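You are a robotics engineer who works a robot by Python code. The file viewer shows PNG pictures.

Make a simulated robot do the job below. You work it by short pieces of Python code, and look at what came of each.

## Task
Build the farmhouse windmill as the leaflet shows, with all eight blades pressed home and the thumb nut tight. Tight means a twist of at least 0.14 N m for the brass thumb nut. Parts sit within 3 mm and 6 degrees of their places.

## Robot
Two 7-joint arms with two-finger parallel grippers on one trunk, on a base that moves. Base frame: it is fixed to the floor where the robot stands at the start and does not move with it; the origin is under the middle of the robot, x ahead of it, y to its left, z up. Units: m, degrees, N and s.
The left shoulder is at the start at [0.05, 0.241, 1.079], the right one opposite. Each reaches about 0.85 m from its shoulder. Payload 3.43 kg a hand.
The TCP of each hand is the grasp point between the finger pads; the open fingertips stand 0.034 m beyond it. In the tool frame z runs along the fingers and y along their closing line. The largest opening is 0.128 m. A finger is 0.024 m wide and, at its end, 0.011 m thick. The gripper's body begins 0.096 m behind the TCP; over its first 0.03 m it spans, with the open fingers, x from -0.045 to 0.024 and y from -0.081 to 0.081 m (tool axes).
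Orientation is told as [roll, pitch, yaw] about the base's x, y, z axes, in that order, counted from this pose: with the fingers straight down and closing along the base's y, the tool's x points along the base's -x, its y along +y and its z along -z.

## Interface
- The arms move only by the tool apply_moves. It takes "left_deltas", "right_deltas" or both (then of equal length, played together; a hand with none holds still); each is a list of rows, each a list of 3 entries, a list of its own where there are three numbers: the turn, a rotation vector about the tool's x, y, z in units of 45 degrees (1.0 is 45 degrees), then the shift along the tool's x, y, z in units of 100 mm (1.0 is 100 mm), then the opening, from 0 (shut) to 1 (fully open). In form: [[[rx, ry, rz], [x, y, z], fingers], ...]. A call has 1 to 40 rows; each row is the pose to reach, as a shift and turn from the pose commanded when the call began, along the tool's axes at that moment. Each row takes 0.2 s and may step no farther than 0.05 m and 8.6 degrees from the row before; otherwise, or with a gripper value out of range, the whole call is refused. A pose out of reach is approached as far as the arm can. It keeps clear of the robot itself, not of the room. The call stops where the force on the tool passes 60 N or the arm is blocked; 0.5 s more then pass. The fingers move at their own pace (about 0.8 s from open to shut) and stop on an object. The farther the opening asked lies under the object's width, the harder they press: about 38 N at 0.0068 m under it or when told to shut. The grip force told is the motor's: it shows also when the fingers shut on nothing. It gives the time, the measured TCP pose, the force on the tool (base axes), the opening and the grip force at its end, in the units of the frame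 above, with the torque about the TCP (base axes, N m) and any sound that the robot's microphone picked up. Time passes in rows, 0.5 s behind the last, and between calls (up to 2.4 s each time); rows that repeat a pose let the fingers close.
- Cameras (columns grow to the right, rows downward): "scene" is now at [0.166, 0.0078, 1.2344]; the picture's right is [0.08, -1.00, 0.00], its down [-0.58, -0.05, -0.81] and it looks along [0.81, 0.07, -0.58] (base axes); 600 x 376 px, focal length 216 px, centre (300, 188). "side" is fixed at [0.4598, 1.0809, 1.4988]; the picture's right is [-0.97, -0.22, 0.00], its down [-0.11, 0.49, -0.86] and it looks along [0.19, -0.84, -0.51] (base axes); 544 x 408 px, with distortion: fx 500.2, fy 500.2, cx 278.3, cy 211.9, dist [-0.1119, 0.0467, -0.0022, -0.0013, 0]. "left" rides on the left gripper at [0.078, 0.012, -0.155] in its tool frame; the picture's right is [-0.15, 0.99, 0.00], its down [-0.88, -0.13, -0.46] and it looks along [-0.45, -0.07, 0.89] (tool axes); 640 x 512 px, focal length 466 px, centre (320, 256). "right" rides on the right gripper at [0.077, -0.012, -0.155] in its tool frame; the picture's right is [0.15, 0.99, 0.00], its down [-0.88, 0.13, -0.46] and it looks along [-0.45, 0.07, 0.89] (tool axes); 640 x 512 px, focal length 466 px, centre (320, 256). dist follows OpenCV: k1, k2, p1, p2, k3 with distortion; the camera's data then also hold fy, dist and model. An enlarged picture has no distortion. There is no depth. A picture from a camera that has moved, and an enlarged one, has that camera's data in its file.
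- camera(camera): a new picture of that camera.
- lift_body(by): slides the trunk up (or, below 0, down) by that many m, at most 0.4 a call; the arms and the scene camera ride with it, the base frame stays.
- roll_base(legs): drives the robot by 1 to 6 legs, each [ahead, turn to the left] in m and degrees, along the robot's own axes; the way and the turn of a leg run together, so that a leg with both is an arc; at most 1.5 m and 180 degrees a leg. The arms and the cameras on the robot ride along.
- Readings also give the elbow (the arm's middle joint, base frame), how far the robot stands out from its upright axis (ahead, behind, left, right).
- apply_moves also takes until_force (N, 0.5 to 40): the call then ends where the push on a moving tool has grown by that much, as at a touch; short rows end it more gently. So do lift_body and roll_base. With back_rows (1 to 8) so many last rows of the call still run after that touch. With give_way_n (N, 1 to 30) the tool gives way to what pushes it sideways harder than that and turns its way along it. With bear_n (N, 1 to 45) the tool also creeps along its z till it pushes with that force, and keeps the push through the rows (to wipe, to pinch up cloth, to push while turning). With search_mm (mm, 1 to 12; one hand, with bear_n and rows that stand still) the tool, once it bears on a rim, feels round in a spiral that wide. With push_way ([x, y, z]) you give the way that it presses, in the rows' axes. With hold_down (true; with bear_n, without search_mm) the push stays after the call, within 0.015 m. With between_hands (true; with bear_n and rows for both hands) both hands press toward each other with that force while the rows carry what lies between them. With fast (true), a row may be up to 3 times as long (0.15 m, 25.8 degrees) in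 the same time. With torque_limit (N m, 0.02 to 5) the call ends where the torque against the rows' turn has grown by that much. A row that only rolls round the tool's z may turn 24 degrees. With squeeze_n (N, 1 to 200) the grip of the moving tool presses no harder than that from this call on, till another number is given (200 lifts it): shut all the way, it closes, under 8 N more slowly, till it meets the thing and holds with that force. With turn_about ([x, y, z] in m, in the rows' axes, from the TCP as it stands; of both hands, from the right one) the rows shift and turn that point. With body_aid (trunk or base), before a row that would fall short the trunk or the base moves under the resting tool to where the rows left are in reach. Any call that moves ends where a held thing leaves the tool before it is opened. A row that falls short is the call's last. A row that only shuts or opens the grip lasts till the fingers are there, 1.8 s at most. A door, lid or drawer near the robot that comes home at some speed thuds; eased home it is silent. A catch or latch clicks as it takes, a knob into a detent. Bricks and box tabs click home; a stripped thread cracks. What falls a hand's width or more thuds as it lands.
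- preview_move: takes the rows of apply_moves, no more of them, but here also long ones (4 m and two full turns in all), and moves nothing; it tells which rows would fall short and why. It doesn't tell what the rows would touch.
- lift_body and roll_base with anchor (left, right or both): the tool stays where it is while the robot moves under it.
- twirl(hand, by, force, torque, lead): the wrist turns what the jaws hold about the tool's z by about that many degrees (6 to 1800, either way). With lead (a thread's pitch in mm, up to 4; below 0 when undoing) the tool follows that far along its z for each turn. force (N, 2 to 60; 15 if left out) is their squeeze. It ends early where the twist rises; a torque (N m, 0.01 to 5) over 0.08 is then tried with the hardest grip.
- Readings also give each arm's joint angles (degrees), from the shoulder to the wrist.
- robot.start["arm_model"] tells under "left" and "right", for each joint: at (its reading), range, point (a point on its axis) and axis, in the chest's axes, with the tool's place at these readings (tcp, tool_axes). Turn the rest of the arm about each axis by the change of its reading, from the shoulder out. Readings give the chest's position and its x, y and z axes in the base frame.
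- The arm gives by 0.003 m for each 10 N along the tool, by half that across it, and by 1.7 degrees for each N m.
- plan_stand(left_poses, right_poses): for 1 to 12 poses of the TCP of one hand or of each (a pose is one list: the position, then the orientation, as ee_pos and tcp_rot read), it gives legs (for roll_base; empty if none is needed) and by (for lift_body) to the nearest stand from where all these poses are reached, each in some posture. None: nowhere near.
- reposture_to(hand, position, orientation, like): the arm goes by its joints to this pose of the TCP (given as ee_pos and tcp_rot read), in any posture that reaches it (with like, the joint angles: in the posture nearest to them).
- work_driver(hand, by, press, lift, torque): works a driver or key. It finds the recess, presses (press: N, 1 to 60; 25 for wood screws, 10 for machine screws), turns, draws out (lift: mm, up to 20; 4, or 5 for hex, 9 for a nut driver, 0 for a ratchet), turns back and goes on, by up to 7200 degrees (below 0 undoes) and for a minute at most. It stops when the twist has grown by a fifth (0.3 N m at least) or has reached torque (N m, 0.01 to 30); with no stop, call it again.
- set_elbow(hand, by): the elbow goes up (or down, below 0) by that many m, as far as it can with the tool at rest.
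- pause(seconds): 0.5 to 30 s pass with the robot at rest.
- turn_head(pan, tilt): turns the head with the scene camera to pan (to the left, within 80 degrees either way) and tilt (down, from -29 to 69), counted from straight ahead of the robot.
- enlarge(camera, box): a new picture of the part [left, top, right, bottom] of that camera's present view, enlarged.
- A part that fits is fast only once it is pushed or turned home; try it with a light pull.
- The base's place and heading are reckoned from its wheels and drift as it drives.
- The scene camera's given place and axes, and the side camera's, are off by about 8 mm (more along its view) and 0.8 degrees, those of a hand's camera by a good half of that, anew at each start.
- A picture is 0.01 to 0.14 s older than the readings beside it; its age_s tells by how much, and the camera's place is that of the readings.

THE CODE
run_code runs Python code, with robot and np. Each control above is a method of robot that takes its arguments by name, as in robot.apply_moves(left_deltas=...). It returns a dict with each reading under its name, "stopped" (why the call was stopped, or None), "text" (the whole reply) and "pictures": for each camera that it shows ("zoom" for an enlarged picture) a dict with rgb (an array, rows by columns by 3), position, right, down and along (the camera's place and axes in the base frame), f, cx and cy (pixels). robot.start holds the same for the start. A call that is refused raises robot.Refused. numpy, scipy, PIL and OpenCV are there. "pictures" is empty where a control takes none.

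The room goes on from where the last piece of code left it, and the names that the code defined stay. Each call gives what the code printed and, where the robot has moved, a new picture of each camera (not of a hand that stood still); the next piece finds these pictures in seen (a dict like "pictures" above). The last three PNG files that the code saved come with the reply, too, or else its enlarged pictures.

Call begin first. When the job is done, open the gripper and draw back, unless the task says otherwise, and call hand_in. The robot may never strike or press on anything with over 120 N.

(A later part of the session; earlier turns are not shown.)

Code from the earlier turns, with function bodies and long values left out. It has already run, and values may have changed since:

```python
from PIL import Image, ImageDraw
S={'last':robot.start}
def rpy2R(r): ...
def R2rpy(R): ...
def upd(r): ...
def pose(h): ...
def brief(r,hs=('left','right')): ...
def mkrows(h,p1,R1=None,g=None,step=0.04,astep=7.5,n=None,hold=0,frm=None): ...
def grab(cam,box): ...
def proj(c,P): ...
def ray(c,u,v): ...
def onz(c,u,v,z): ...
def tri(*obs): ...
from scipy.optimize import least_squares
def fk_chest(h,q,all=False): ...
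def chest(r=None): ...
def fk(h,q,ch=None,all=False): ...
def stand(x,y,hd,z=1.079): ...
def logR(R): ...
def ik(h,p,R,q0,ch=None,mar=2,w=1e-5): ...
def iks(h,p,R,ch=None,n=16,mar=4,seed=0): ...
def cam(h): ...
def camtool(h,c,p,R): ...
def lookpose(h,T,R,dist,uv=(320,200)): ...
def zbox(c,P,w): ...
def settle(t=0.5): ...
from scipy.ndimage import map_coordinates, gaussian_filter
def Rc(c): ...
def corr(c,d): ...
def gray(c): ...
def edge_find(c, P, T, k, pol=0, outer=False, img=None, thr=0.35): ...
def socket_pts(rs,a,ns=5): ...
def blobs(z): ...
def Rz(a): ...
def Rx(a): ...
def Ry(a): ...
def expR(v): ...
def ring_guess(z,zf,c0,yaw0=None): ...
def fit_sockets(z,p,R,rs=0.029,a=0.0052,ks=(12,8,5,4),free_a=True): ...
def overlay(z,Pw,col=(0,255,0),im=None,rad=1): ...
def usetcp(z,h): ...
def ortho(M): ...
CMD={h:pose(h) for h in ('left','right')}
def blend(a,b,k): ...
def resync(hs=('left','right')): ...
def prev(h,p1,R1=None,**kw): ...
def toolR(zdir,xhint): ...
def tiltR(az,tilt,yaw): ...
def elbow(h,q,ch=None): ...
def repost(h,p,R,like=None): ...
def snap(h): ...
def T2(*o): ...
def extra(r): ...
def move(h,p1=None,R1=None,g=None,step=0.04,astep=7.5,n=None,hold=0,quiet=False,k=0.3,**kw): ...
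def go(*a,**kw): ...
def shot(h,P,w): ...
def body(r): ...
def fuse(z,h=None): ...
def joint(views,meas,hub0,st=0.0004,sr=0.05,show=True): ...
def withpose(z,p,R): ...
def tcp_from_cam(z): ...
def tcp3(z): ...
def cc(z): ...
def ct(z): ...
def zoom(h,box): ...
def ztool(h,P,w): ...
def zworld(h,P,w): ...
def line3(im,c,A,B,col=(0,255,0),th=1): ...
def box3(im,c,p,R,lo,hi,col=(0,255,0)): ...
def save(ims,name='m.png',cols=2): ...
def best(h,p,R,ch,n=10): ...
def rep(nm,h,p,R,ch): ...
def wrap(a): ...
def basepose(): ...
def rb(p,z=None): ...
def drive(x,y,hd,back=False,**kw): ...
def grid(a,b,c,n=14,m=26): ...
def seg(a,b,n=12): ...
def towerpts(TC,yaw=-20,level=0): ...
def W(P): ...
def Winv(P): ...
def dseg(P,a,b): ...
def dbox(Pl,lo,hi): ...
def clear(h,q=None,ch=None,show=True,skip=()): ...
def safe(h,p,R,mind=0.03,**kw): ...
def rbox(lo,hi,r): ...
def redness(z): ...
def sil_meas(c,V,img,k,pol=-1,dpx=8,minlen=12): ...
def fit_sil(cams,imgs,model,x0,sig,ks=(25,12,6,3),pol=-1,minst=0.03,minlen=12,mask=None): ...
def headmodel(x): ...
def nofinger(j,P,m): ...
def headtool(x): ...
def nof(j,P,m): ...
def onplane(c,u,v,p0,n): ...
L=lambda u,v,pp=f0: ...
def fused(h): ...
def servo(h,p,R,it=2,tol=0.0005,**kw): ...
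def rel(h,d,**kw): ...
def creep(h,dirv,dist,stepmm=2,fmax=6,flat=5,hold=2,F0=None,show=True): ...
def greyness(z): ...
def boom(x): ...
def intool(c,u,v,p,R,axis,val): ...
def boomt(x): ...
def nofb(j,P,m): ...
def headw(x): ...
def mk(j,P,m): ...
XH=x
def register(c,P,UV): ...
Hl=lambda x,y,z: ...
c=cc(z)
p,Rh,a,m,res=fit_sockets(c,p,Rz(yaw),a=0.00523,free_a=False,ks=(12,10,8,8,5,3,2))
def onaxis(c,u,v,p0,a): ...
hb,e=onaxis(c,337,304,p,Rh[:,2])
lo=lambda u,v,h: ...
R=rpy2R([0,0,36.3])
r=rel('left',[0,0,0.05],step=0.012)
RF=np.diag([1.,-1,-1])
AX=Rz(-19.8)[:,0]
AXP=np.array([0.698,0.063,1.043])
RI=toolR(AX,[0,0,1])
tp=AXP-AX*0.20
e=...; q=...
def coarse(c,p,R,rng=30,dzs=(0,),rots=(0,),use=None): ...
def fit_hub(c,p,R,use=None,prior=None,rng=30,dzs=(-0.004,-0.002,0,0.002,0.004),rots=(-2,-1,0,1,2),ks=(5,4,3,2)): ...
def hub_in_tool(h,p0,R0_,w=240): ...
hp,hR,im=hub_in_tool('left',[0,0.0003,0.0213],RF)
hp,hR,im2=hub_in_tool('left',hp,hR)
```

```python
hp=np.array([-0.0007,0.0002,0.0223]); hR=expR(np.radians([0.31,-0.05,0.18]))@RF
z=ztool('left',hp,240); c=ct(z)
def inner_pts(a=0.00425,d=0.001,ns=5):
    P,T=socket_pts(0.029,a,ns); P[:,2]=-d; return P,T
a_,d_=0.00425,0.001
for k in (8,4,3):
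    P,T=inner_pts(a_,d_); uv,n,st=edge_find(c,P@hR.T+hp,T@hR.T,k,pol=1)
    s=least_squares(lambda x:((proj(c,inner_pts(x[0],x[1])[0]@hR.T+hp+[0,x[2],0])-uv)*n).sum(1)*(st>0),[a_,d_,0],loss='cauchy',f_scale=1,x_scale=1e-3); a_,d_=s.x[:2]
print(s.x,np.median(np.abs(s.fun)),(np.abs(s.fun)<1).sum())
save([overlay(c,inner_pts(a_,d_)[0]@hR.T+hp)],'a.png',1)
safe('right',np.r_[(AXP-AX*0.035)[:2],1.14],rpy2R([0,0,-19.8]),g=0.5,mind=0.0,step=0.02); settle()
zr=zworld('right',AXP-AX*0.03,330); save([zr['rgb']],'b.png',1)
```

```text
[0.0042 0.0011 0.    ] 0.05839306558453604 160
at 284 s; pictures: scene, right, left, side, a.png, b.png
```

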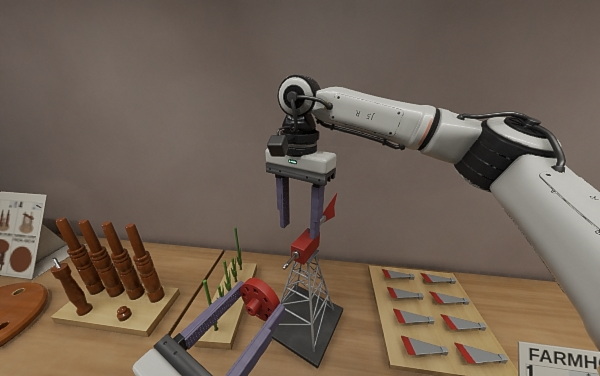

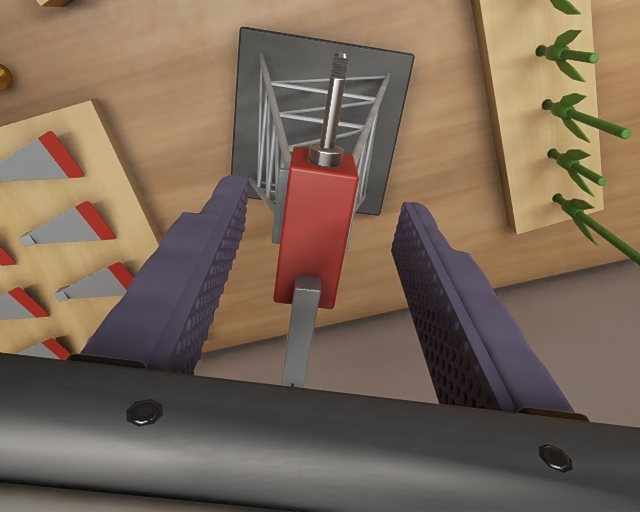

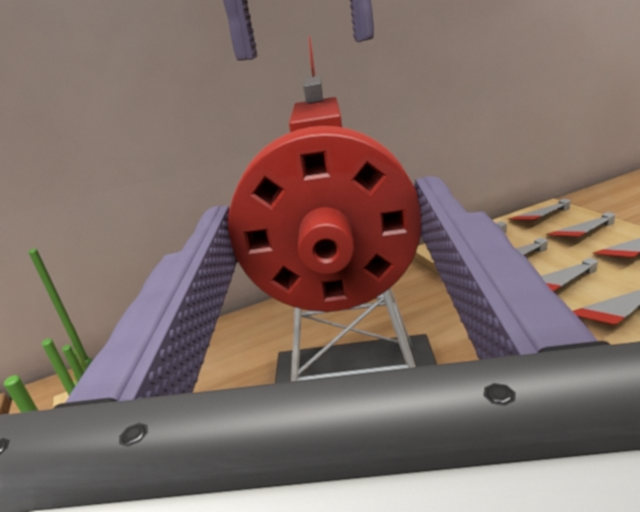

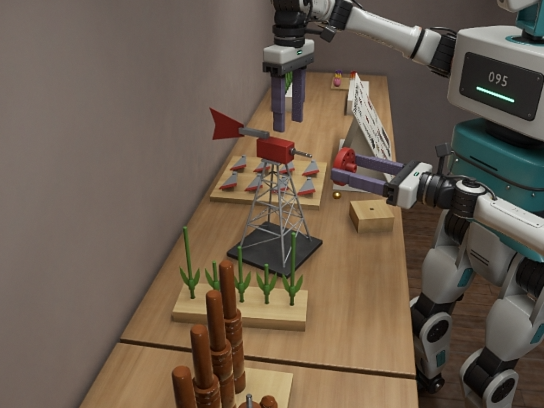

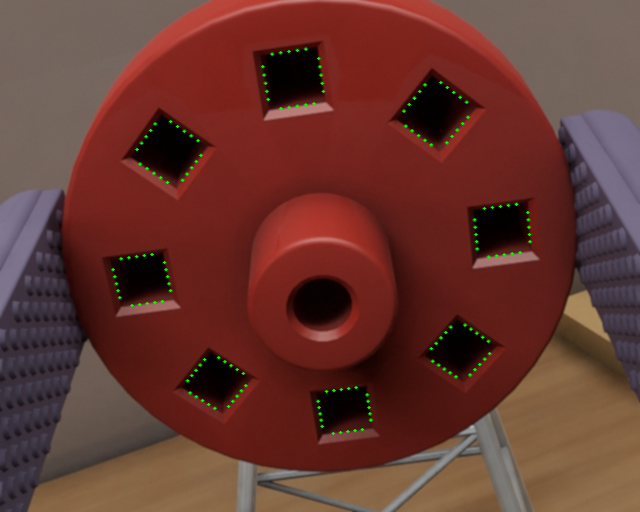

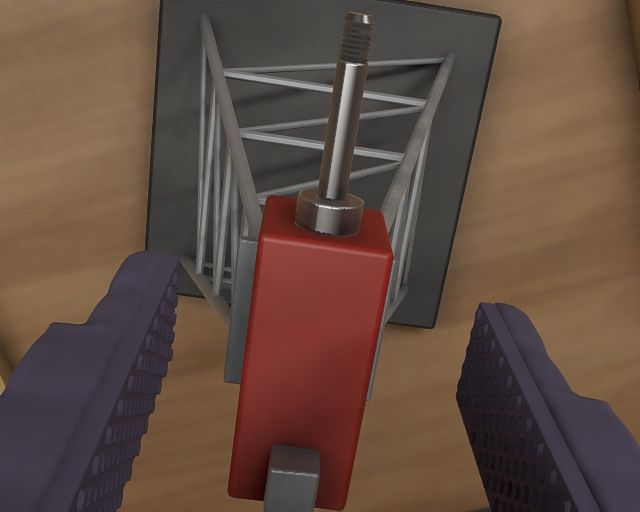

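```python
AI,DI=a_,d_
def fit_head(guess,show=True):
    z=zworld('right',guess[:3]+Rz(guess[3])@[-0.01,0,-0.01],300); c=cc(z)
    def mk(j,P,m):
        L=(P-guess[:3])@Rz(guess[3]); return ~((np.abs(L[:,1])<0.0125)&(np.abs(L[:,0])>0.03))
    x,sd,ims=fit_sil([c],[redness(z)],headw,guess,[.005,.005,.002,3],ks=(22,12,6,3),mask=mk); print('head',x); return x,ims[0]
XH,im=fit_head(XH); save([im],'a.png',1)
def relieve(h,F0,want=(0,0,0),it=3,tol=1.0,gain=(0.35,0.35,0.5)):
    for i in range(it):
        F=np.array(settle(1.0)[h+'_force'])-F0; e=F-np.array(want)
        if np.abs(e).max()<tol: break
        rel(h,np.clip(e*np.array(gain)*1e-3,-0.003,0.003),quiet=True,hold=1)
    F=np.array(settle(1.0)[h+'_force'])-F0; print('  %s net force'%h,F.round(1),'M',S['last'][h+'_moment']); return F
FR0=np.array(settle(1.0)['right_force']); print(FR0)
R=rpy2R([0,0,XH[3]]); pg=XH[:3]+Rz(XH[3])@[-0.012,0,0.002]
m=servo('right',pg+[0,0,0.045],R,step=0.015,g=0.42)
r=rel('right',[0,0,-0.045],step=0.012,until_force=5); assert not r['bad']
m=servo('right',pg,R)
r=move('right',g=0,hold=5,k=0)
relieve('right',FR0,want=(0,0,3))
```

```text
fit n=84 inl=82 med=0.05
head [  0.6977   0.0624   1.0661 -19.9743]
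[-0.4  0.8 -0.6]
  servo err mm [ 0.2  0.2 -0.4] deg [-0.06 -0.06  0.24]
t=290.2 stopped=None
 right p=[0.6851, 0.068, 1.0696] rpy=[0.0, -0.1, -19.8] F=[0.5, 0.8, -0.5] M=[-0.02, -0.02, 0.0] w=0.0540 g=0.0 q=[105.0, 42.8, -95.9, 84.7, -79.5, 95.3, -78.2]
  err mm [-0.8  1.9  0.4] deg 0.3 elbow [0.6238, -0.2215, 1.2723]
  servo err mm [ 0.   0.3 -0.5] deg [-0.08 -0.07 -0.23]
t=295.1 stopped=None
 right p=[0.6874, 0.0668, 1.068] rpy=[-0.1, -0.1, -19.9] F=[0.1, -0.3, 0.3] M=[0.01, 0.03, 0.0] w=0.0359 g=38.4 q=[104.8, 43.0, -95.9, 84.6, -79.7, 95.3, -78.5]
  err mm [-0.2  0.7 -0.2] deg 0.2 elbow [0.6228, -0.2271, 1.2733]
  right net force [0.4 1.6 2.9] M [-0.02, 0.01, -0.01]
at 300 s; pictures: scene, right, side, a.png
```

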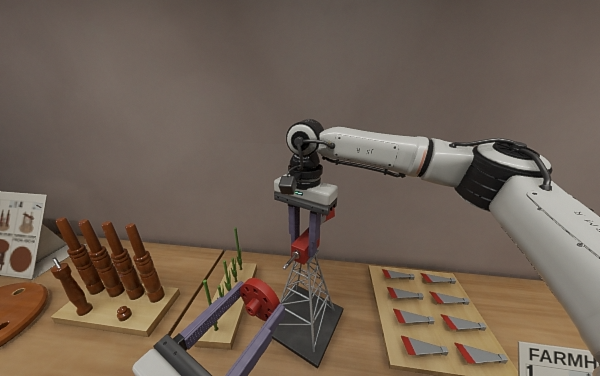

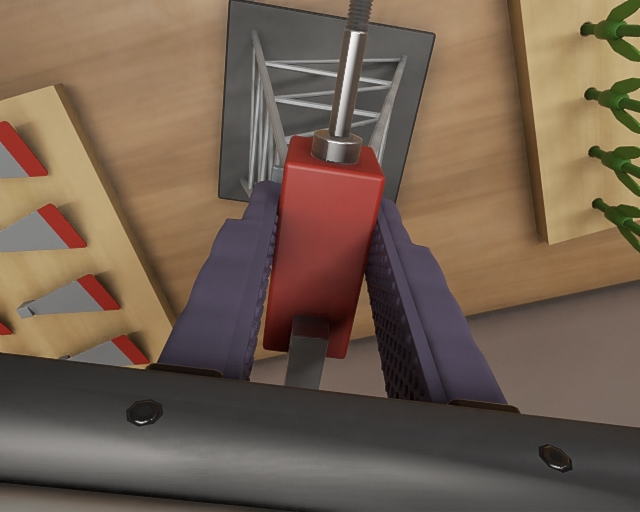

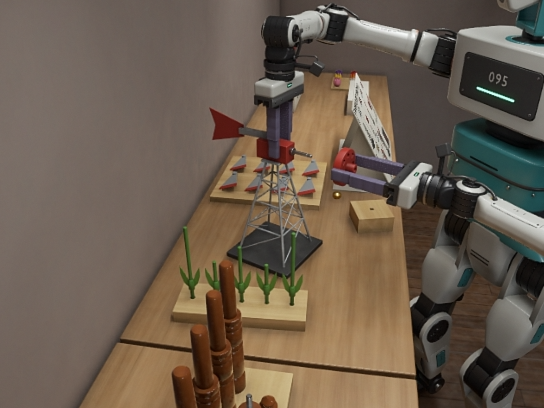

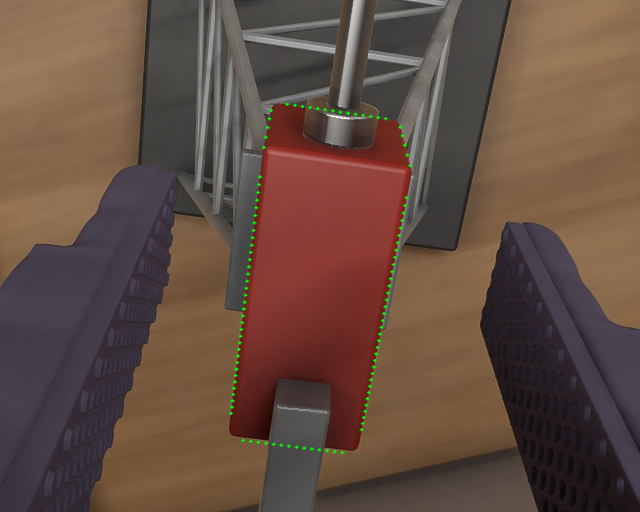

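```python
AX=Rz(XH[3])[:,0]; LAT=Rz(XH[3])[:,1]; UP=np.array([0,0,1.]); AXP=XH[:3]-[0,0,0.0225]; RI=toolR(AX,UP); TIP=AXP-AX*0.095
VS=[]
for d in ([0.16,0,-0.062],[0.16,0.075,-0.02]):
    go('left',AXP-AX*d[0]+LAT*d[1]+UP*d[2],RI,step=0.025); settle(); VS.append(zworld('left',TIP+AX*0.025,160))
VS.append(zworld('right',TIP+AX*0.03,200))
save([z['rgb'] for z in VS]); brief(S['last'])
```

```text
t=303.5 stopped=None
 left p=[0.571, 0.185, 1.0239] rpy=[-27.3, 89.9, 132.5] F=[0.9, 0.4, -1.6] M=[0.02, 0.0, 0.02] w=0.0809 g=37.9 q=[50.8, 31.7, -77.7, 103.5, -44.9, -8.7, -79.1]
 right p=[0.6874, 0.0667, 1.068] rpy=[0.0, -0.1, -19.8] F=[0.0, 2.6, 3.3] M=[0.0, 0.05, 0.01] w=0.0359 g=38.0 q=[104.8, 43.1, -95.8, 84.6, -79.7, 95.3, -78.5]
at 304 s; pictures: scene, left, side, m.png
```

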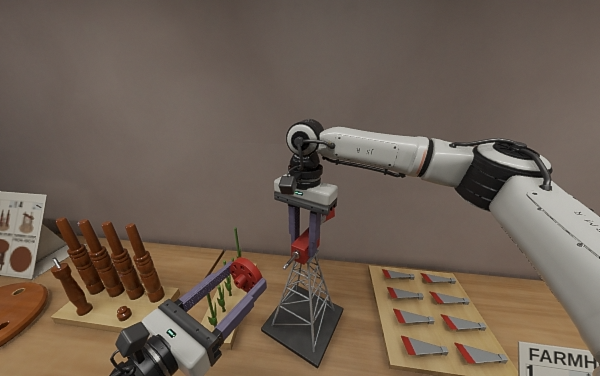

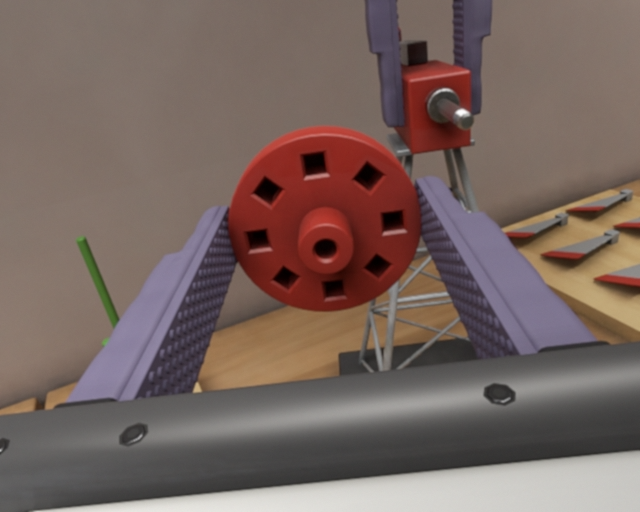

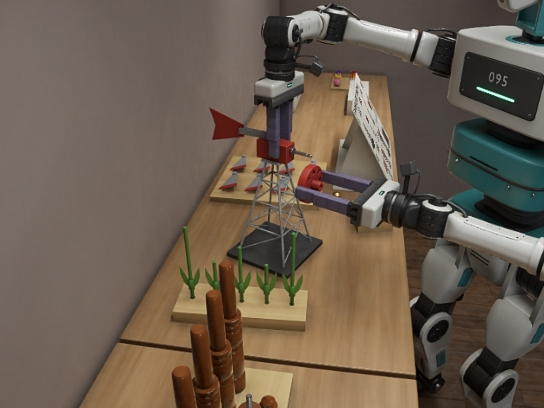

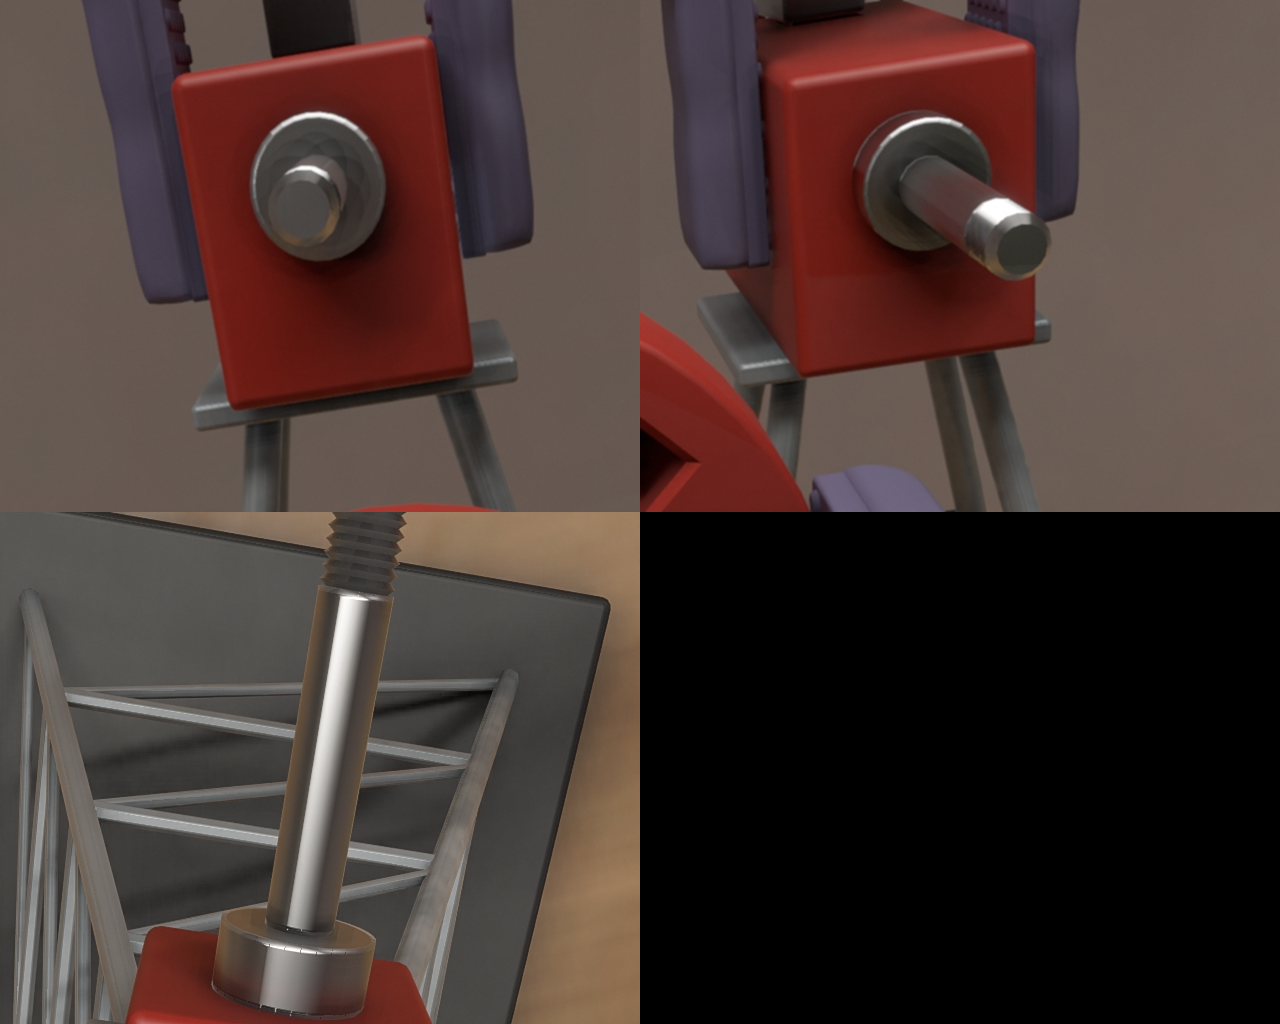

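```python
v=[cc(z) for z in VS]
TIP,e=tri((v[0],302,211),(v[1],382,250)); print(TIP,e)
COL,e=tri((v[0],318,186),(v[1],287,183)); print(COL,e)
d=COL-TIP; print(np.linalg.norm(d),np.degrees(np.arctan2(d[1],d[0])),np.degrees(np.arcsin(d[2]/np.linalg.norm(d))))
Hf=lambda P:(Rz(XH[3]).T@(P-XH[:3])*1e3).round(1)
print(Hf(TIP),Hf(COL))
for o in [[(178,82),(148,78)],[(432,40),(392,44)],[(233,407),(164,376)],[(471,372),(393,340)]]:
    print('front corner',Hf(tri(*[(v[i],*o[i]) for i in range(2)])[0]))
print('right cam: shoulder',Hf(onz(v[2],357,83,TIP[2])),'collar',Hf(onz(v[2],301,417,TIP[2])))
zr_c=cc(zr); print('before grip: tip',Hf(onz(zr_c,360,14,TIP[2])),'shoulder',Hf(onz(zr_c,353,63,TIP[2])))
g=VS[2]['rgb'][:90,300:420]; Image.fromarray(g).resize((960,720),Image.BICUBIC).save('a.png')
print('px per mm',np.linalg.norm(proj(v[2],TIP+AX*0.008)-proj(v[2],TIP+AX*0.009)))
```

```text
[0.6087 0.0949 1.049 ] [0.0001 0.0001]
[0.6521 0.0793 1.0494] [0.0001 0.0001]
0.04619903576851349 -19.8180532640534 0.37569319172851473
[-94.8   0.2 -17.1] [-48.6   0.3 -16.8]
front corner [-38.4  17.1  -1.6]
front corner [-38.6 -17.2  -2. ]
front corner [-40.7  17.7 -43.8]
front corner [-39.3 -16.8 -44.1]
right cam: shoulder [-83.5   0.5 -17.1] collar [-48.6   0.6 -17.1]
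before grip: tip [-95.    0.1 -17.1] shoulder [-83.5   0.2 -17.1]
px per mm 10.86694043175232
at 304 s; pictures: a.png
```

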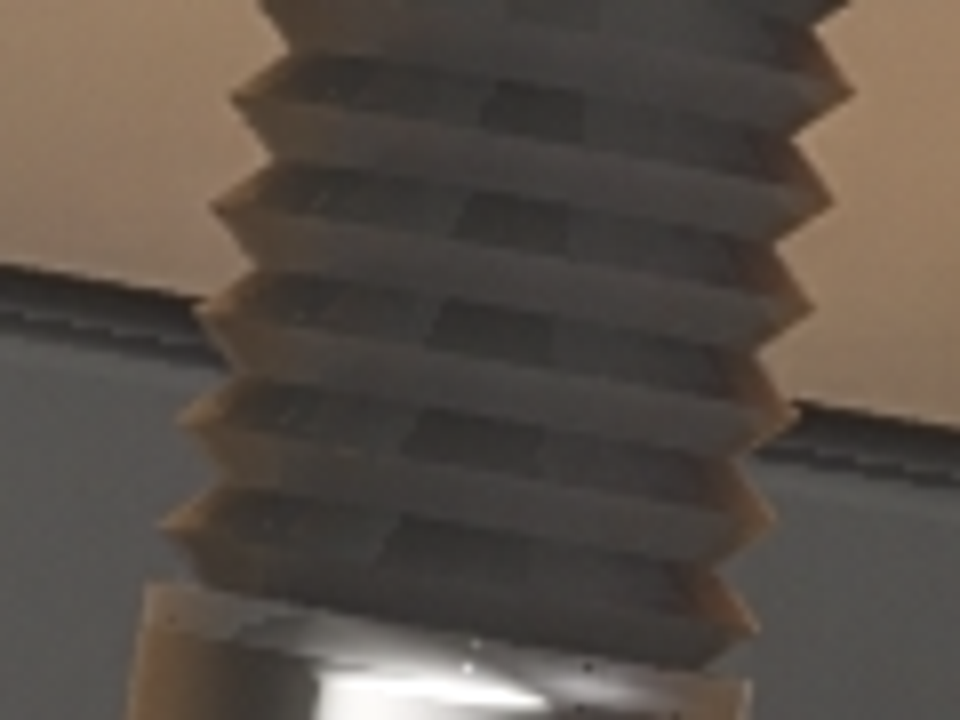

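```python
AX=Rz(-19.9)[:,0]; LAT=Rz(-19.9)[:,1]; RI=toolR(AX,UP)
Rins=RI@RF@hR.T
back=hp+hR@[0,0,-0.0155]
go('left',TIP-AX*0.03-Rins@back,Rins,step=0.025)
m=servo('left',TIP-AX*0.004-Rins@back,Rins,step=0.01,it=3)
FL0=np.array(settle(1.0)['left_force']); print(FL0)
lg=creep('left',AX,0.018,2,fmax=4,flat=4,F0=FL0); brief(S['last'])
```

```text
servo err mm [-0.3 -1.2  0.8] deg [ 0.23  0.16 -0.17]
[ 0.6  0.4 -1. ]
  cmd 2.0 moved -0.3 axial 0.9 lat [ 0.   0.  -0.3] M [0.03, 0.04, 0.02]
  cmd 4.0 moved 2.7 axial 1.0 lat [-0.3 -0.8  0.2] M [0.04, 0.02, 0.0]
  cmd 6.0 moved 5.5 axial 0.3 lat [-0.4 -1.   0.5] M [0.0, 0.03, 0.01]
  cmd 8.0 moved 7.2 axial 0.0 lat [-0.3 -0.8  0.2] M [0.01, 0.06, 0.01]
  cmd 10.0 moved 7.5 axial 1.0 lat [-0.6 -1.6  1.2] M [-0.01, 0.01, -0.01]
  cmd 12.0 moved 10.1 axial 0.5 lat [ 0.   0.  -0.2] M [0.0, 0.06, -0.04]
  cmd 14.0 moved 13.0 axial 0.6 lat [-0.1 -0.3 -1.6] M [0.02, 0.06, 0.04]
  cmd 16.0 moved 15.2 axial 1.7 lat [ 0.1  0.2 -2.4] M [0.03, 0.09, 0.02]
  cmd 18.0 moved 16.3 axial 2.3 lat [-0.1 -0.2 -1.8] M [0.06, 0.14, 0.03]
t=317.1 stopped=None
 left p=[0.5863, 0.104, 1.0503] rpy=[4.6, 89.6, 164.2] F=[-1.6, 1.0, -2.8] M=[0.06, 0.14, 0.03] w=0.0809 g=37.6 q=[61.7, 22.3, -90.1, 107.4, -32.5, -25.5, -85.1]
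 right p=[0.6875, 0.0683, 1.068] rpy=[0.0, 0.1, -19.9] F=[1.1, 0.3, 5.3] M=[-0.05, 0.1, 0.08] w=0.0359 g=37.7 q=[104.7, 43.1, -95.7, 84.4, -79.6, 95.3, -78.8]
at 317 s; pictures: scene, left, side
```

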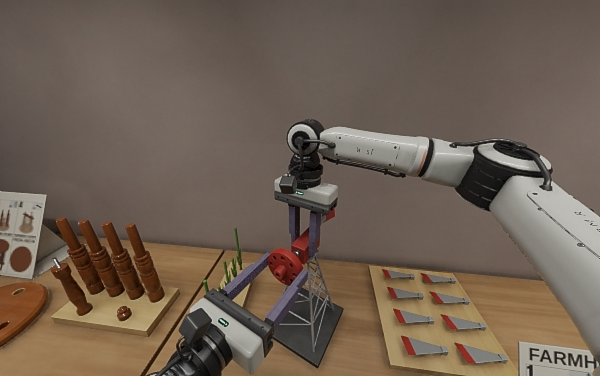

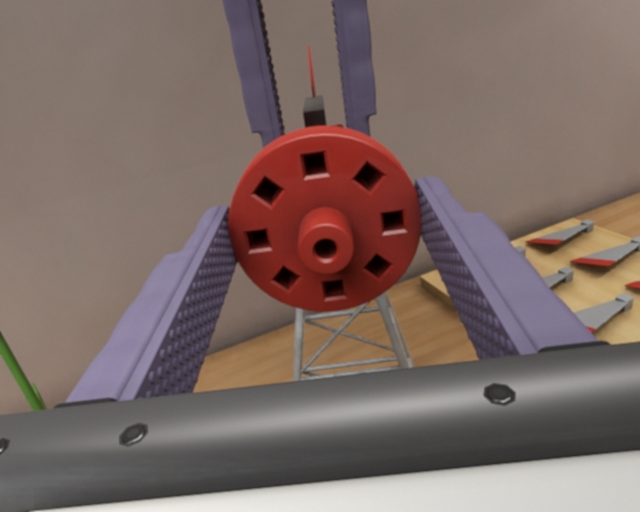

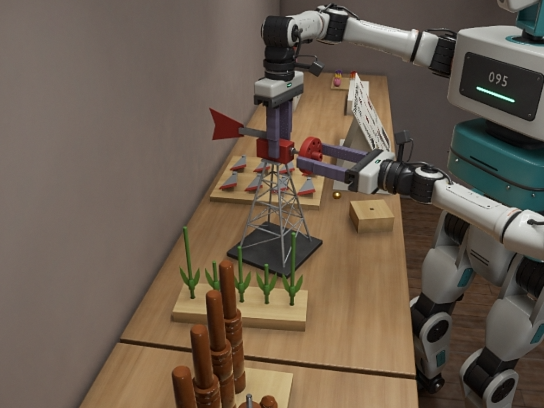

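```python
def creep(h,dirv,dist,stepmm=2,fmax=6,flat=5,hold=2,F0=None,show=True,adm=0.0,dead=0.8):
    dirv=np.array(dirv,float); dirv/=np.linalg.norm(dirv)
    if F0 is None: F0=np.array(settle(0.6)[h+'_force'])
    p0=pose(h)[0]; done=0; log=[]; side=np.zeros(3)
    while done<dist-1e-6:
        s=min(stepmm*1e-3,dist-done); done+=s; d=dirv*s+side
        rows=mkrows(h,CMD[h][0]+d,CMD[h][1],n=1,frm=CMD[h]); r=upd(robot.apply_moves(**{h+'_deltas':rows+[rows[-1]]*hold}))
        CMD[h]=(CMD[h][0]+d,CMD[h][1]); extra(r)
        F=np.array(r[h+'_force'])-F0; fa=-F@dirv; fl=F+fa*dirv; mv=(pose(h)[0]-p0)@dirv; log.append((done,mv,fa))
        nl=np.linalg.norm(fl); side=fl/max(nl,1e-6)*min(max(0,nl-dead)*adm,1.0)*1e-3
        if show: print('  cmd %.1f moved %.1f axial %.1f lat %s M %s'%(done*1e3,mv*1e3,fa,fl.round(1),r[h+'_moment']))
        if r['stopped']: print('STOPPED',r['stopped']); resync((h,)); break
        if fa>fmax or nl>flat: break
    return log
r=rel('left',[0,0,-0.0008],hold=1,quiet=True)
lg=creep('left',AX,0.042,3,fmax=6,flat=5,F0=FL0,adm=0.3); brief(S['last'])
p,R=fused('left'); print('hub back in head frame',Hf(p+R@back))
zr=zworld('right',TIP+AX*0.03,240); cs=cam('side'); zs=grab('side',zbox(cs,TIP+AX*0.03,92))
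```

```text
cmd 3.0 moved 3.7 axial 0.2 lat [0.3 0.7 0. ] M [0.03, 0.06, 0.01]
  cmd 6.0 moved 6.9 axial 0.3 lat [ 0.6  1.7 -0.5] M [0.0, 0.02, 0.07]
  cmd 9.0 moved 9.0 axial 1.1 lat [0.1 0.2 1. ] M [0.01, 0.04, 0.01]
  cmd 12.0 moved 12.6 axial 0.8 lat [ 0.   0.1 -0.8] M [0.02, 0.03, 0.03]
  cmd 15.0 moved 15.8 axial 0.8 lat [-0.1 -0.3  0.4] M [-0.03, 0.04, 0.03]
  cmd 18.0 moved 16.3 axial 0.8 lat [-0.1 -0.3 -2.4] M [0.03, 0.12, 0.04]
  cmd 21.0 moved 21.6 axial 0.8 lat [-0.1 -0.3 -0.3] M [0.02, -0.01, 0.03]
  cmd 24.0 moved 26.2 axial 0.5 lat [ 0.3  0.8 -0.1] M [-0.04, 0.02, 0.05]
  cmd 27.0 moved 27.7 axial -0.6 lat [0.  0.  0.3] M [-0.02, 0.04, -0.03]
  cmd 30.0 moved 31.5 axial 0.6 lat [-0.1 -0.4 -0.4] M [0.01, 0.07, 0.02]
  cmd 33.0 moved 31.5 axial 0.3 lat [-0.  -0.  -0.7] M [0.01, 0.03, 0.02]
  cmd 36.0 moved 34.5 axial 4.8 lat [-0.2 -0.6  0.6] M [-0.02, 0.03, 0.01]
  cmd 39.0 moved 34.6 axial 16.3 lat [-0.6 -1.6  1.9] M [0.0, 0.02, 0.06]
t=327.0 stopped=None
 left p=[0.6187, 0.0916, 1.0481] rpy=[-159.3, 89.9, 0.6] F=[-15.3, 4.4, 0.9] M=[0.0, 0.02, 0.06] w=0.0809 g=38.2 q=[61.5, 16.0, -89.0, 99.6, -33.3, -23.6, -84.4]
 right p=[0.6876, 0.0683, 1.0679] rpy=[-0.1, -0.1, -20.0] F=[4.9, 1.4, 2.6] M=[-0.01, 0.04, 0.0] w=0.0359 g=38.1 q=[104.6, 43.1, -95.8, 84.3, -79.8, 95.3, -78.8]
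hub back in head frame [-46.7   0.1 -17.7]
at 327 s; pictures: scene, left, side, 496_zoom.png, 498_zoom.png
```

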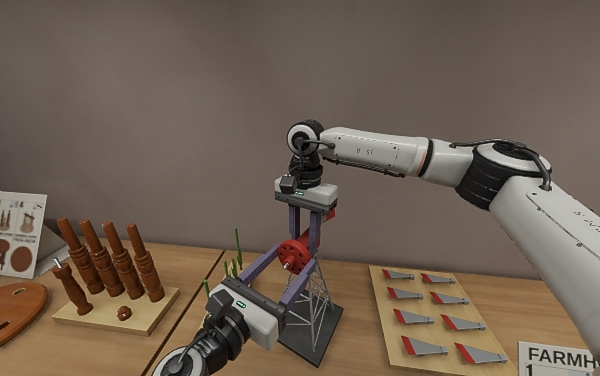

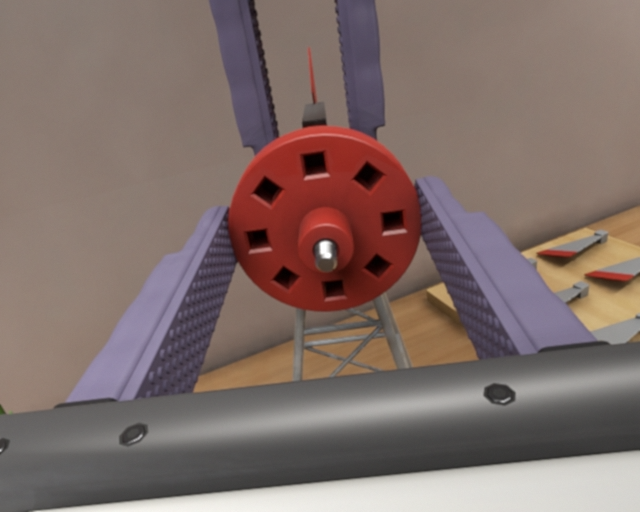

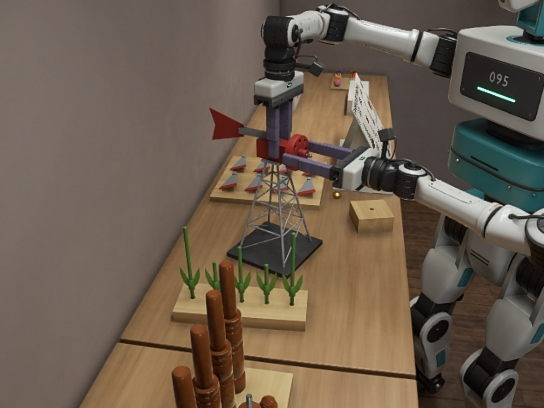

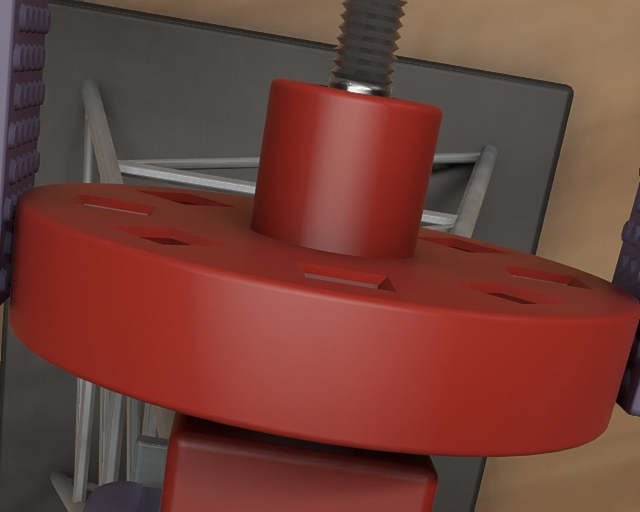

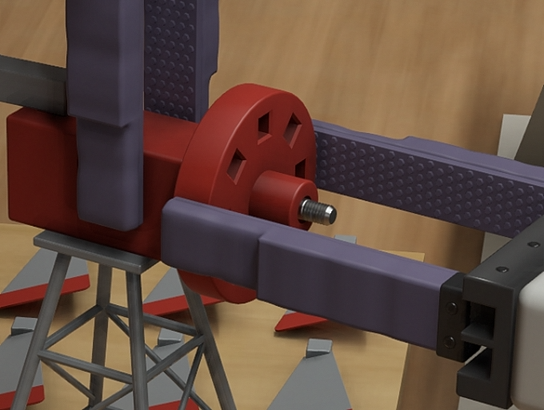

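```python
r=rel('left',-AX*0.0038,n=2,hold=2)
r=move('left',g=0.8,hold=4,k=0)
r=move('left',CMD['left'][0]-AX*0.06,step=0.015)
def inner_model(): return inner_pts(AI,DI)
def coarse(c,p,R,rng=30,dzs=(0,),rots=(0,),use=None,PT=None):
    g=gray(c); gy,gx=np.gradient(gaussian_filter(g,1.2)); P,T=PT; best=None
    sh=np.arange(-rng,rng+1,1.5); SX,SY=np.meshgrid(sh,sh); H,Wd=g.shape
    for dz in dzs:
      o=np.array(c['position']); pp=p+(p-o)/np.linalg.norm(p-o)*dz
      for ro in rots:
        RR=R@Rz(ro); Pw=P@RR.T+pp; uv=proj(c,Pw); t=proj(c,Pw+T@RR.T*1e-4)-uv; t/=np.linalg.norm(t,axis=1)[:,None]; n=np.stack([-t[:,1],t[:,0]],1)
        U=np.clip((uv[:,0,None,None]+SX).astype(int),0,Wd-1); V=np.clip((uv[:,1,None,None]+SY).astype(int),0,H-1)
        sc=np.clip(gx[V,U]*n[:,0,None,None]+gy[V,U]*n[:,1,None,None],-0.1,0.12).mean(0); i=np.unravel_index(sc.argmax(),sc.shape)
        if best is None or sc[i]>best[0]:
            dep=(pp-o)@c['along']; best=(sc[i],pp+(SX[i]*np.array(c['right'])+SY[i]*np.array(c['down']))*dep/c['f'],RR)
    return best
def fit_hub(c,p,R,socks=None,prior=None,rng=30,dzs=(-0.004,0,0.004),rots=(-2,0,2),ks=(6,4,3,2)):
    P,T=inner_model()
    if socks is not None:
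        use=np.isin(np.arange(len(P))//20,socks); P,T=P[use],T[use]
    sc,p,R=coarse(c,np.array(p,float),R,rng,dzs,rots,PT=(P,T)); R00=R.copy()
    for k in ks:
        uv,n,st=edge_find(c,P@R.T+p,T@R.T,k,pol=1)
        def f(x):
            RR=expR(x[3:6])@R; o=(((proj(c,P@RR.T+p+x[:3])-uv)*n).sum(1))*(st>0.03)
            return o if prior is None else np.r_[o,np.cross(RR[:,2],R00[:,2])/np.radians(prior)*0.7]
        s=least_squares(f,np.zeros(6),loss='cauchy',f_scale=0.7,x_scale=[1e-3]*3+[1e-2]*3); p=p+s.x[:3]; R=expR(s.x[3:6])@R
    res=s.fun[:len(P)]; ok=(np.abs(res)<1.0)&(st>0.03)
    return p,R,'score %.3f inl %d/%d rms %.2f'%(sc,ok.sum(),len(P),res[ok].std()),overlay(c,P@R.T+p)
settle()
RH0=np.array([UP,np.cross(-AX,UP),-AX]).T   # hub frame: x up, z toward the robot
HP=COL-AX*0.0155
z=zworld('left',HP,200); HP,HR,info,im=fit_hub(cc(z),HP,RH0); print(info,Hf(HP),np.degrees(logR(RH0.T@HR))); save([im],cols=1); brief(S['last'])
```

```text
t=327.9 stopped=None
 left p=[0.6186, 0.0916, 1.0482] rpy=[-106.6, 90.0, 53.2] F=[-2.9, 1.4, -1.1] M=[0.0, 0.02, 0.04] w=0.0809 g=38.1 q=[61.7, 16.3, -89.1, 99.9, -33.0, -23.8, -84.5]
  err mm [-1.5  0.4 -0.6] deg 0.1 elbow [0.1687, 0.3683, 1.0707]
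t=329.5 stopped=None
 left p=[0.6191, 0.0908, 1.0484] rpy=[-138.5, 90.0, 21.4] F=[0.3, -0.8, 0.4] M=[-0.04, 0.01, -0.01] w=0.1023 g=0.0 q=[61.6, 16.1, -89.1, 99.8, -33.2, -23.8, -84.5]
  err mm [-1.  -0.4 -0.4] deg 0.1 elbow [0.1681, 0.3659, 1.0686]
t=330.9 stopped=None
 left p=[0.5643, 0.1101, 1.0495] rpy=[-97.9, 89.9, 62.0] F=[0.4, -0.3, 0.7] M=[0.0, 0.02, 0.0] w=0.1023 g=0.0 q=[60.0, 26.1, -89.9, 111.8, -34.0, -26.0, -85.4]
  err mm [ 0.6 -1.5  0.7] deg 0.2 elbow [0.1204, 0.3948, 1.0717]
score 0.116 inl 160/160 rms 0.12 [-62.8   0.  -17.2] [ 0.235  -0.0282 -1.4104]
t=331.5 stopped=None
 left p=[0.5633, 0.1095, 1.0489] rpy=[-132.6, 90.0, 27.1] F=[-0.1, 0.1, -0.9] M=[0.02, 0.0, 0.0] w=0.1023 g=0.1 q=[59.9, 26.1, -89.8, 111.7, -34.2, -25.9, -85.4]
 right p=[0.6876, 0.0684, 1.0679] rpy=[-0.1, -0.1, -19.9] F=[-0.3, 0.5, 4.5] M=[-0.09, -0.05, 0.0] w=0.0359 g=37.6 q=[104.7, 43.0, -95.8, 84.4, -79.7, 95.3, -78.7]
at 332 s; pictures: scene, left, side, m.png
```

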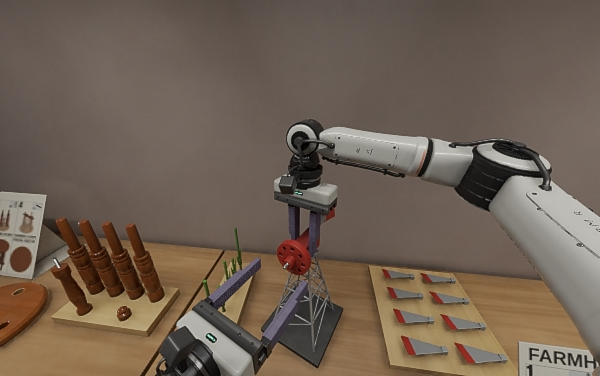

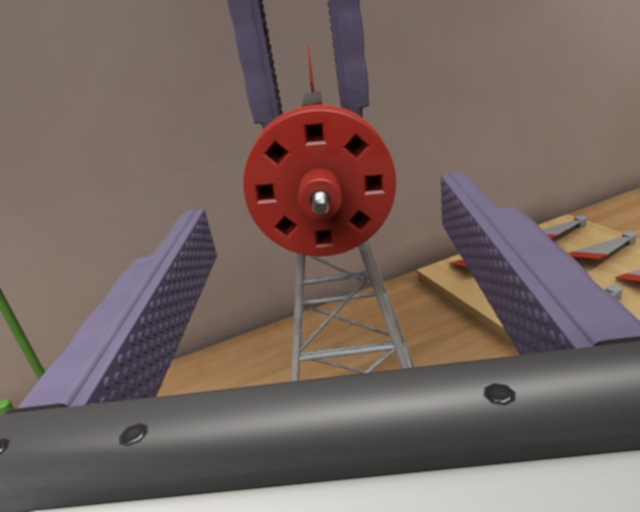

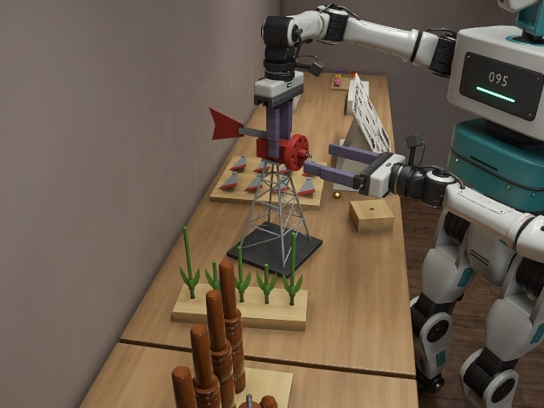

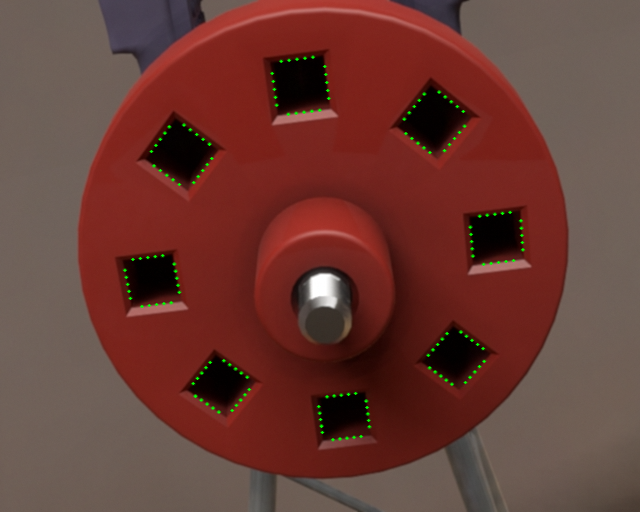

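```python
def release_head(up=0.11):
    F=np.array(settle(0.6)['right_force'])-FR0
    rel('right',np.clip(F*np.array([0.3,0.3,0.5])*1e-3,-0.003,0.003),quiet=True,hold=1)
    move('right',g=0.45,hold=4,k=0,quiet=True); go('right',CMD['right'][0]+[0,0,up],step=0.02)
go('left',AXP-AX*0.20+LAT*0.05,RI,step=0.03)
release_head()
NUT=np.array([0.576,-0.253,0.768])
q=S['last']['right_joint angles']
for tl in (15,20,25,30):
  for yaw in (-90,):
    R=tiltR(-90,tl,yaw)
    for dz in (0.08,0):
        p=NUT-R[:,2]*(0.026+dz); q,e=ik('right',p,R,q); print(tl,dz,q.round(0),round(e,4),elbow('right',q).round(2),end=''); clear('right',q)
```

```text
15 0.08 [  92.   88. -118.  131. -109.   85.   -3.] 0.0 [ 0.54 -0.44  1.2 ]  clear {'leaflet': (0.054, 'fore'), 'tower': (0.138, 'cam')}
15 0 [  83.   84. -125.  124. -118.   71.   -1.] 0.0 [ 0.55 -0.43  1.2 ]  clear {'leaflet': (0.004, 'fore'), 'tower': (0.14, 'cam')}
20 0.08 [  91.   81. -119.  129. -108.   89.    2.] 0.0 [ 0.57 -0.41  1.2 ]  clear {'leaflet': (0.061, 'fore'), 'tower': (0.119, 'cam')}
20 0 [  82.   78. -125.  122. -117.   76.    3.] 0.0 [ 0.57 -0.41  1.19]  clear {'leaflet': (0.014, 'fore'), 'tower': (0.126, 'cam')}
25 0.08 [  90.   73. -120.  126. -106.   91.    6.] 0.0 [ 0.59 -0.38  1.2 ]  clear {'leaflet': (0.069, 'fore'), 'tower': (0.101, 'cam')}
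25 0 [  81.   73. -125.  120. -115.   80.    6.] 0.0 [ 0.59 -0.38  1.19]  clear {'leaflet': (0.023, 'fore'), 'tower': (0.112, 'cam')}
30 0.08 [  89.   67. -120.  122. -103.   94.    9.] 0.0 [ 0.6  -0.35  1.2 ]  clear {'leaflet': (0.078, 'fore'), 'tower': (0.084, 'cam')}
30 0 [  81.   68. -126.  117. -113.   83.    8.] 0.0 [ 0.6  -0.36  1.18]  clear {'leaflet': (0.033, 'fore'), 'tower': (0.099, 'cam')}
at 338 s; pictures: scene, right, left, side
```

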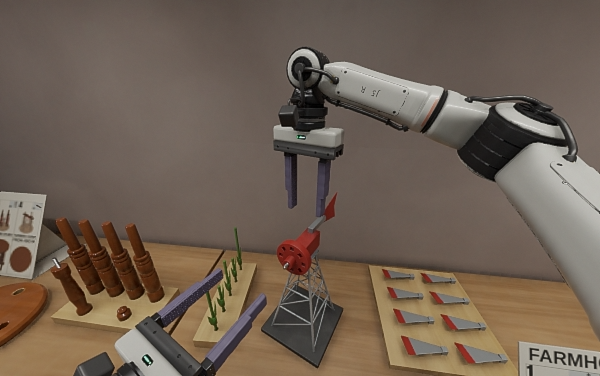

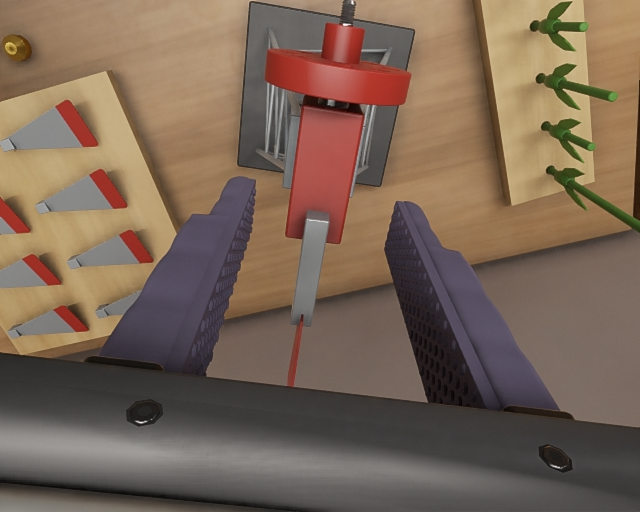

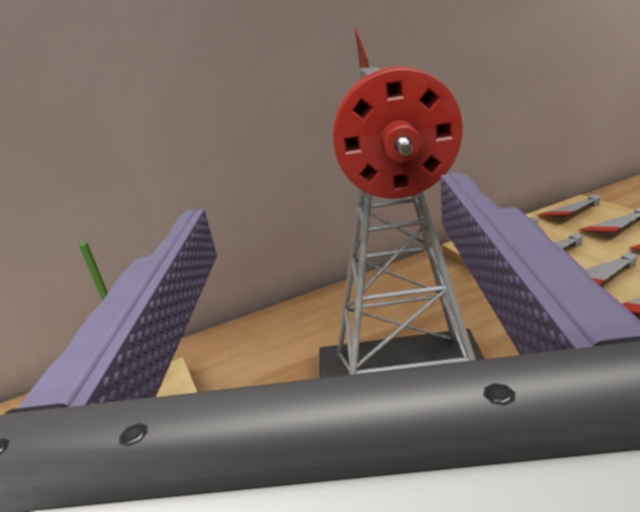

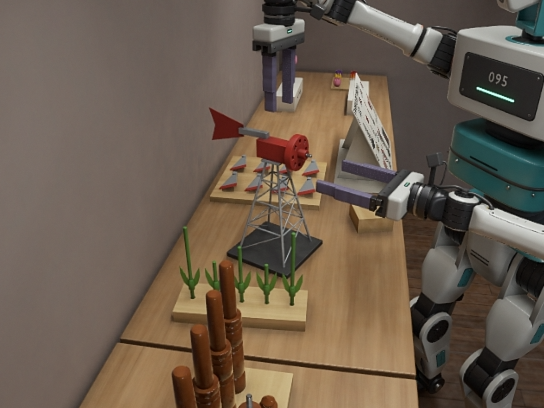

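```python
def family(h,p,R,ch=None,q0=None,n=12):
    out=[]
    for q in iks(h,p,R,ch,n=n*2,mar=3):
        if q[6-1]*1>-200: out.append(q)
    return sorted(out,key=lambda q:elbow(h,q,ch)[2])
R=tiltR(-90,25,-90); p=NUT-R[:,2]*0.026
for nm,h,st in [('here R','right',None),('R2','right',stand(0.05,0.08,15,1.2)),('R3','right',stand(0.125,-0.07,0,1.2)),('R4','right',stand(0.10,0.0,20,1.2)),('L','left',stand(0.10,-0.10,-45,1.2))]:
    print(nm); last=0
    for q in family(h,p,R,st,n=10):
        e=elbow(h,q,st)
        if e[2]-last>0.03: print('  ',q.round(0),e.round(2),end=''); clear(h,q,st); last=e[2]
```

```text
here R
   [  1. -15.  32. 120. 139. 111. -98.] [ 0.29 -0.16  0.91]  clear {'leaflet': (0.066, 'body'), 'tower': (0.112, 'cam')}
   [  -9.   55.  -15.  120. -141.  112.  -19.] [ 0.47 -0.42  1.03]  clear {'leaflet': (-0.037, 'fore'), 'tower': (0.112, 'cam')}
   [  -2.   64.  -27.  120.   48. -105.  169.] [ 0.51 -0.43  1.07]  clear {'leaflet': (-0.044, 'fore'), 'tower': (0.112, 'cam')}
   [  97.   68. -144.  120. -112.   73.    8.] [ 0.6  -0.36  1.21]  clear {'leaflet': (0.041, 'fore'), 'tower': (0.112, 'cam')}
R2
   [ 19.  11.   9.  90. 161. 111. -94.] [ 0.29 -0.17  0.92]  clear {'leaflet': (0.066, 'body'), 'tower': (0.112, 'cam')}
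   [  35.  -20.   48.   90.  120.   88. -122.] [ 0.31 -0.    0.97]  clear {'leaflet': (0.066, 'body'), 'tower': (0.112, 'cam')}
   [  33.   50.  -45.   90.   39. -103.  130.] [ 0.34 -0.33  1.03]  clear {'leaflet': (0.042, 'fore'), 'tower': (0.112, 'cam')}
   [  44.   55.  -61.   90. -132.   98.  -44.] [ 0.36 -0.34  1.07]  clear {'leaflet': (0.039, 'fore'), 'tower': (0.112, 'cam')}
   [  55.   58.  -78.   90. -125.   92.  -39.] [ 0.37 -0.34  1.1 ]  clear {'leaflet': (0.038, 'fore'), 'tower': (0.112, 'cam')}
   [  93.  -20.  132.   90.   57.   32. -120.] [0.42 0.03 1.2 ]  clear {'leaflet': (0.066, 'body'), 'tower': (0.112, 'cam')}
R3
   [ 20. -18. -12.  85. 141. 112. -86.] [ 0.29 -0.21  0.93]  clear {'leaflet': (0.066, 'body'), 'tower': (0.112, 'cam')}
   [  50.   19.  -70.   85. -141.  112.  -33.] [ 0.41 -0.39  1.01]  clear {'leaflet': (-0.006, 'fore'), 'tower': (0.112, 'cam')}
   [  79.   18. -111.   85.   72.  -89.  162.] [ 0.47 -0.39  1.13]  clear {'leaflet': (0.0, 'fore'), 'tower': (0.112, 'cam')}
R4
   [  24.   49.  -41.  105. -142.  112.  -35.] [ 0.4  -0.39  1.01]  clear {'leaflet': (-0.001, 'fore'), 'tower': (0.112, 'cam')}
   [  39.   56.  -61.  105. -131.  104.  -27.] [ 0.43 -0.4   1.06]  clear {'leaflet': (-0.006, 'fore'), 'tower': (0.112, 'cam')}
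   [  94.   51. -134.  105.   75.  -74.  169.] [ 0.5  -0.36  1.2 ]  clear {'leaflet': (0.031, 'fore'), 'tower': (0.112, 'cam')}
L
   [   3.   16.    1.  111. -147.   94.  144.] [0.39 0.07 0.9 ]  clear {'leaflet': (0.066, 'body'), 'tower': (0.101, 'cam')}
   [   7.   40.  -19.  111. -132.   77.  163.] [0.48 0.14 0.96]  clear {'leaflet': (0.066, 'body'), 'tower': (0.072, 'fore'), 'stems': (0.142, 'upper')}
   [  12.   48.  -28.  111. -128.   70.  169.] [0.51 0.15 0.99]  clear {'leaflet': (0.066, 'body'), 'tower': (0.041, 'fore'), 'stems': (0.114, 'upper')}
   [  66.   64.  -99.  111. -118.   41. -169.] [0.59 0.13 1.13]  clear {'leaflet': (0.066, 'body'), 'tower': (0.011, 'fore')}
   [  89.   59. -128.  111. -117.   30. -159.] [0.61 0.1  1.18]  clear {'leaflet': (0.066, 'body'), 'tower': (0.049, 'fore')}
at 338 s; pictures: none, as the robot has not moved
```

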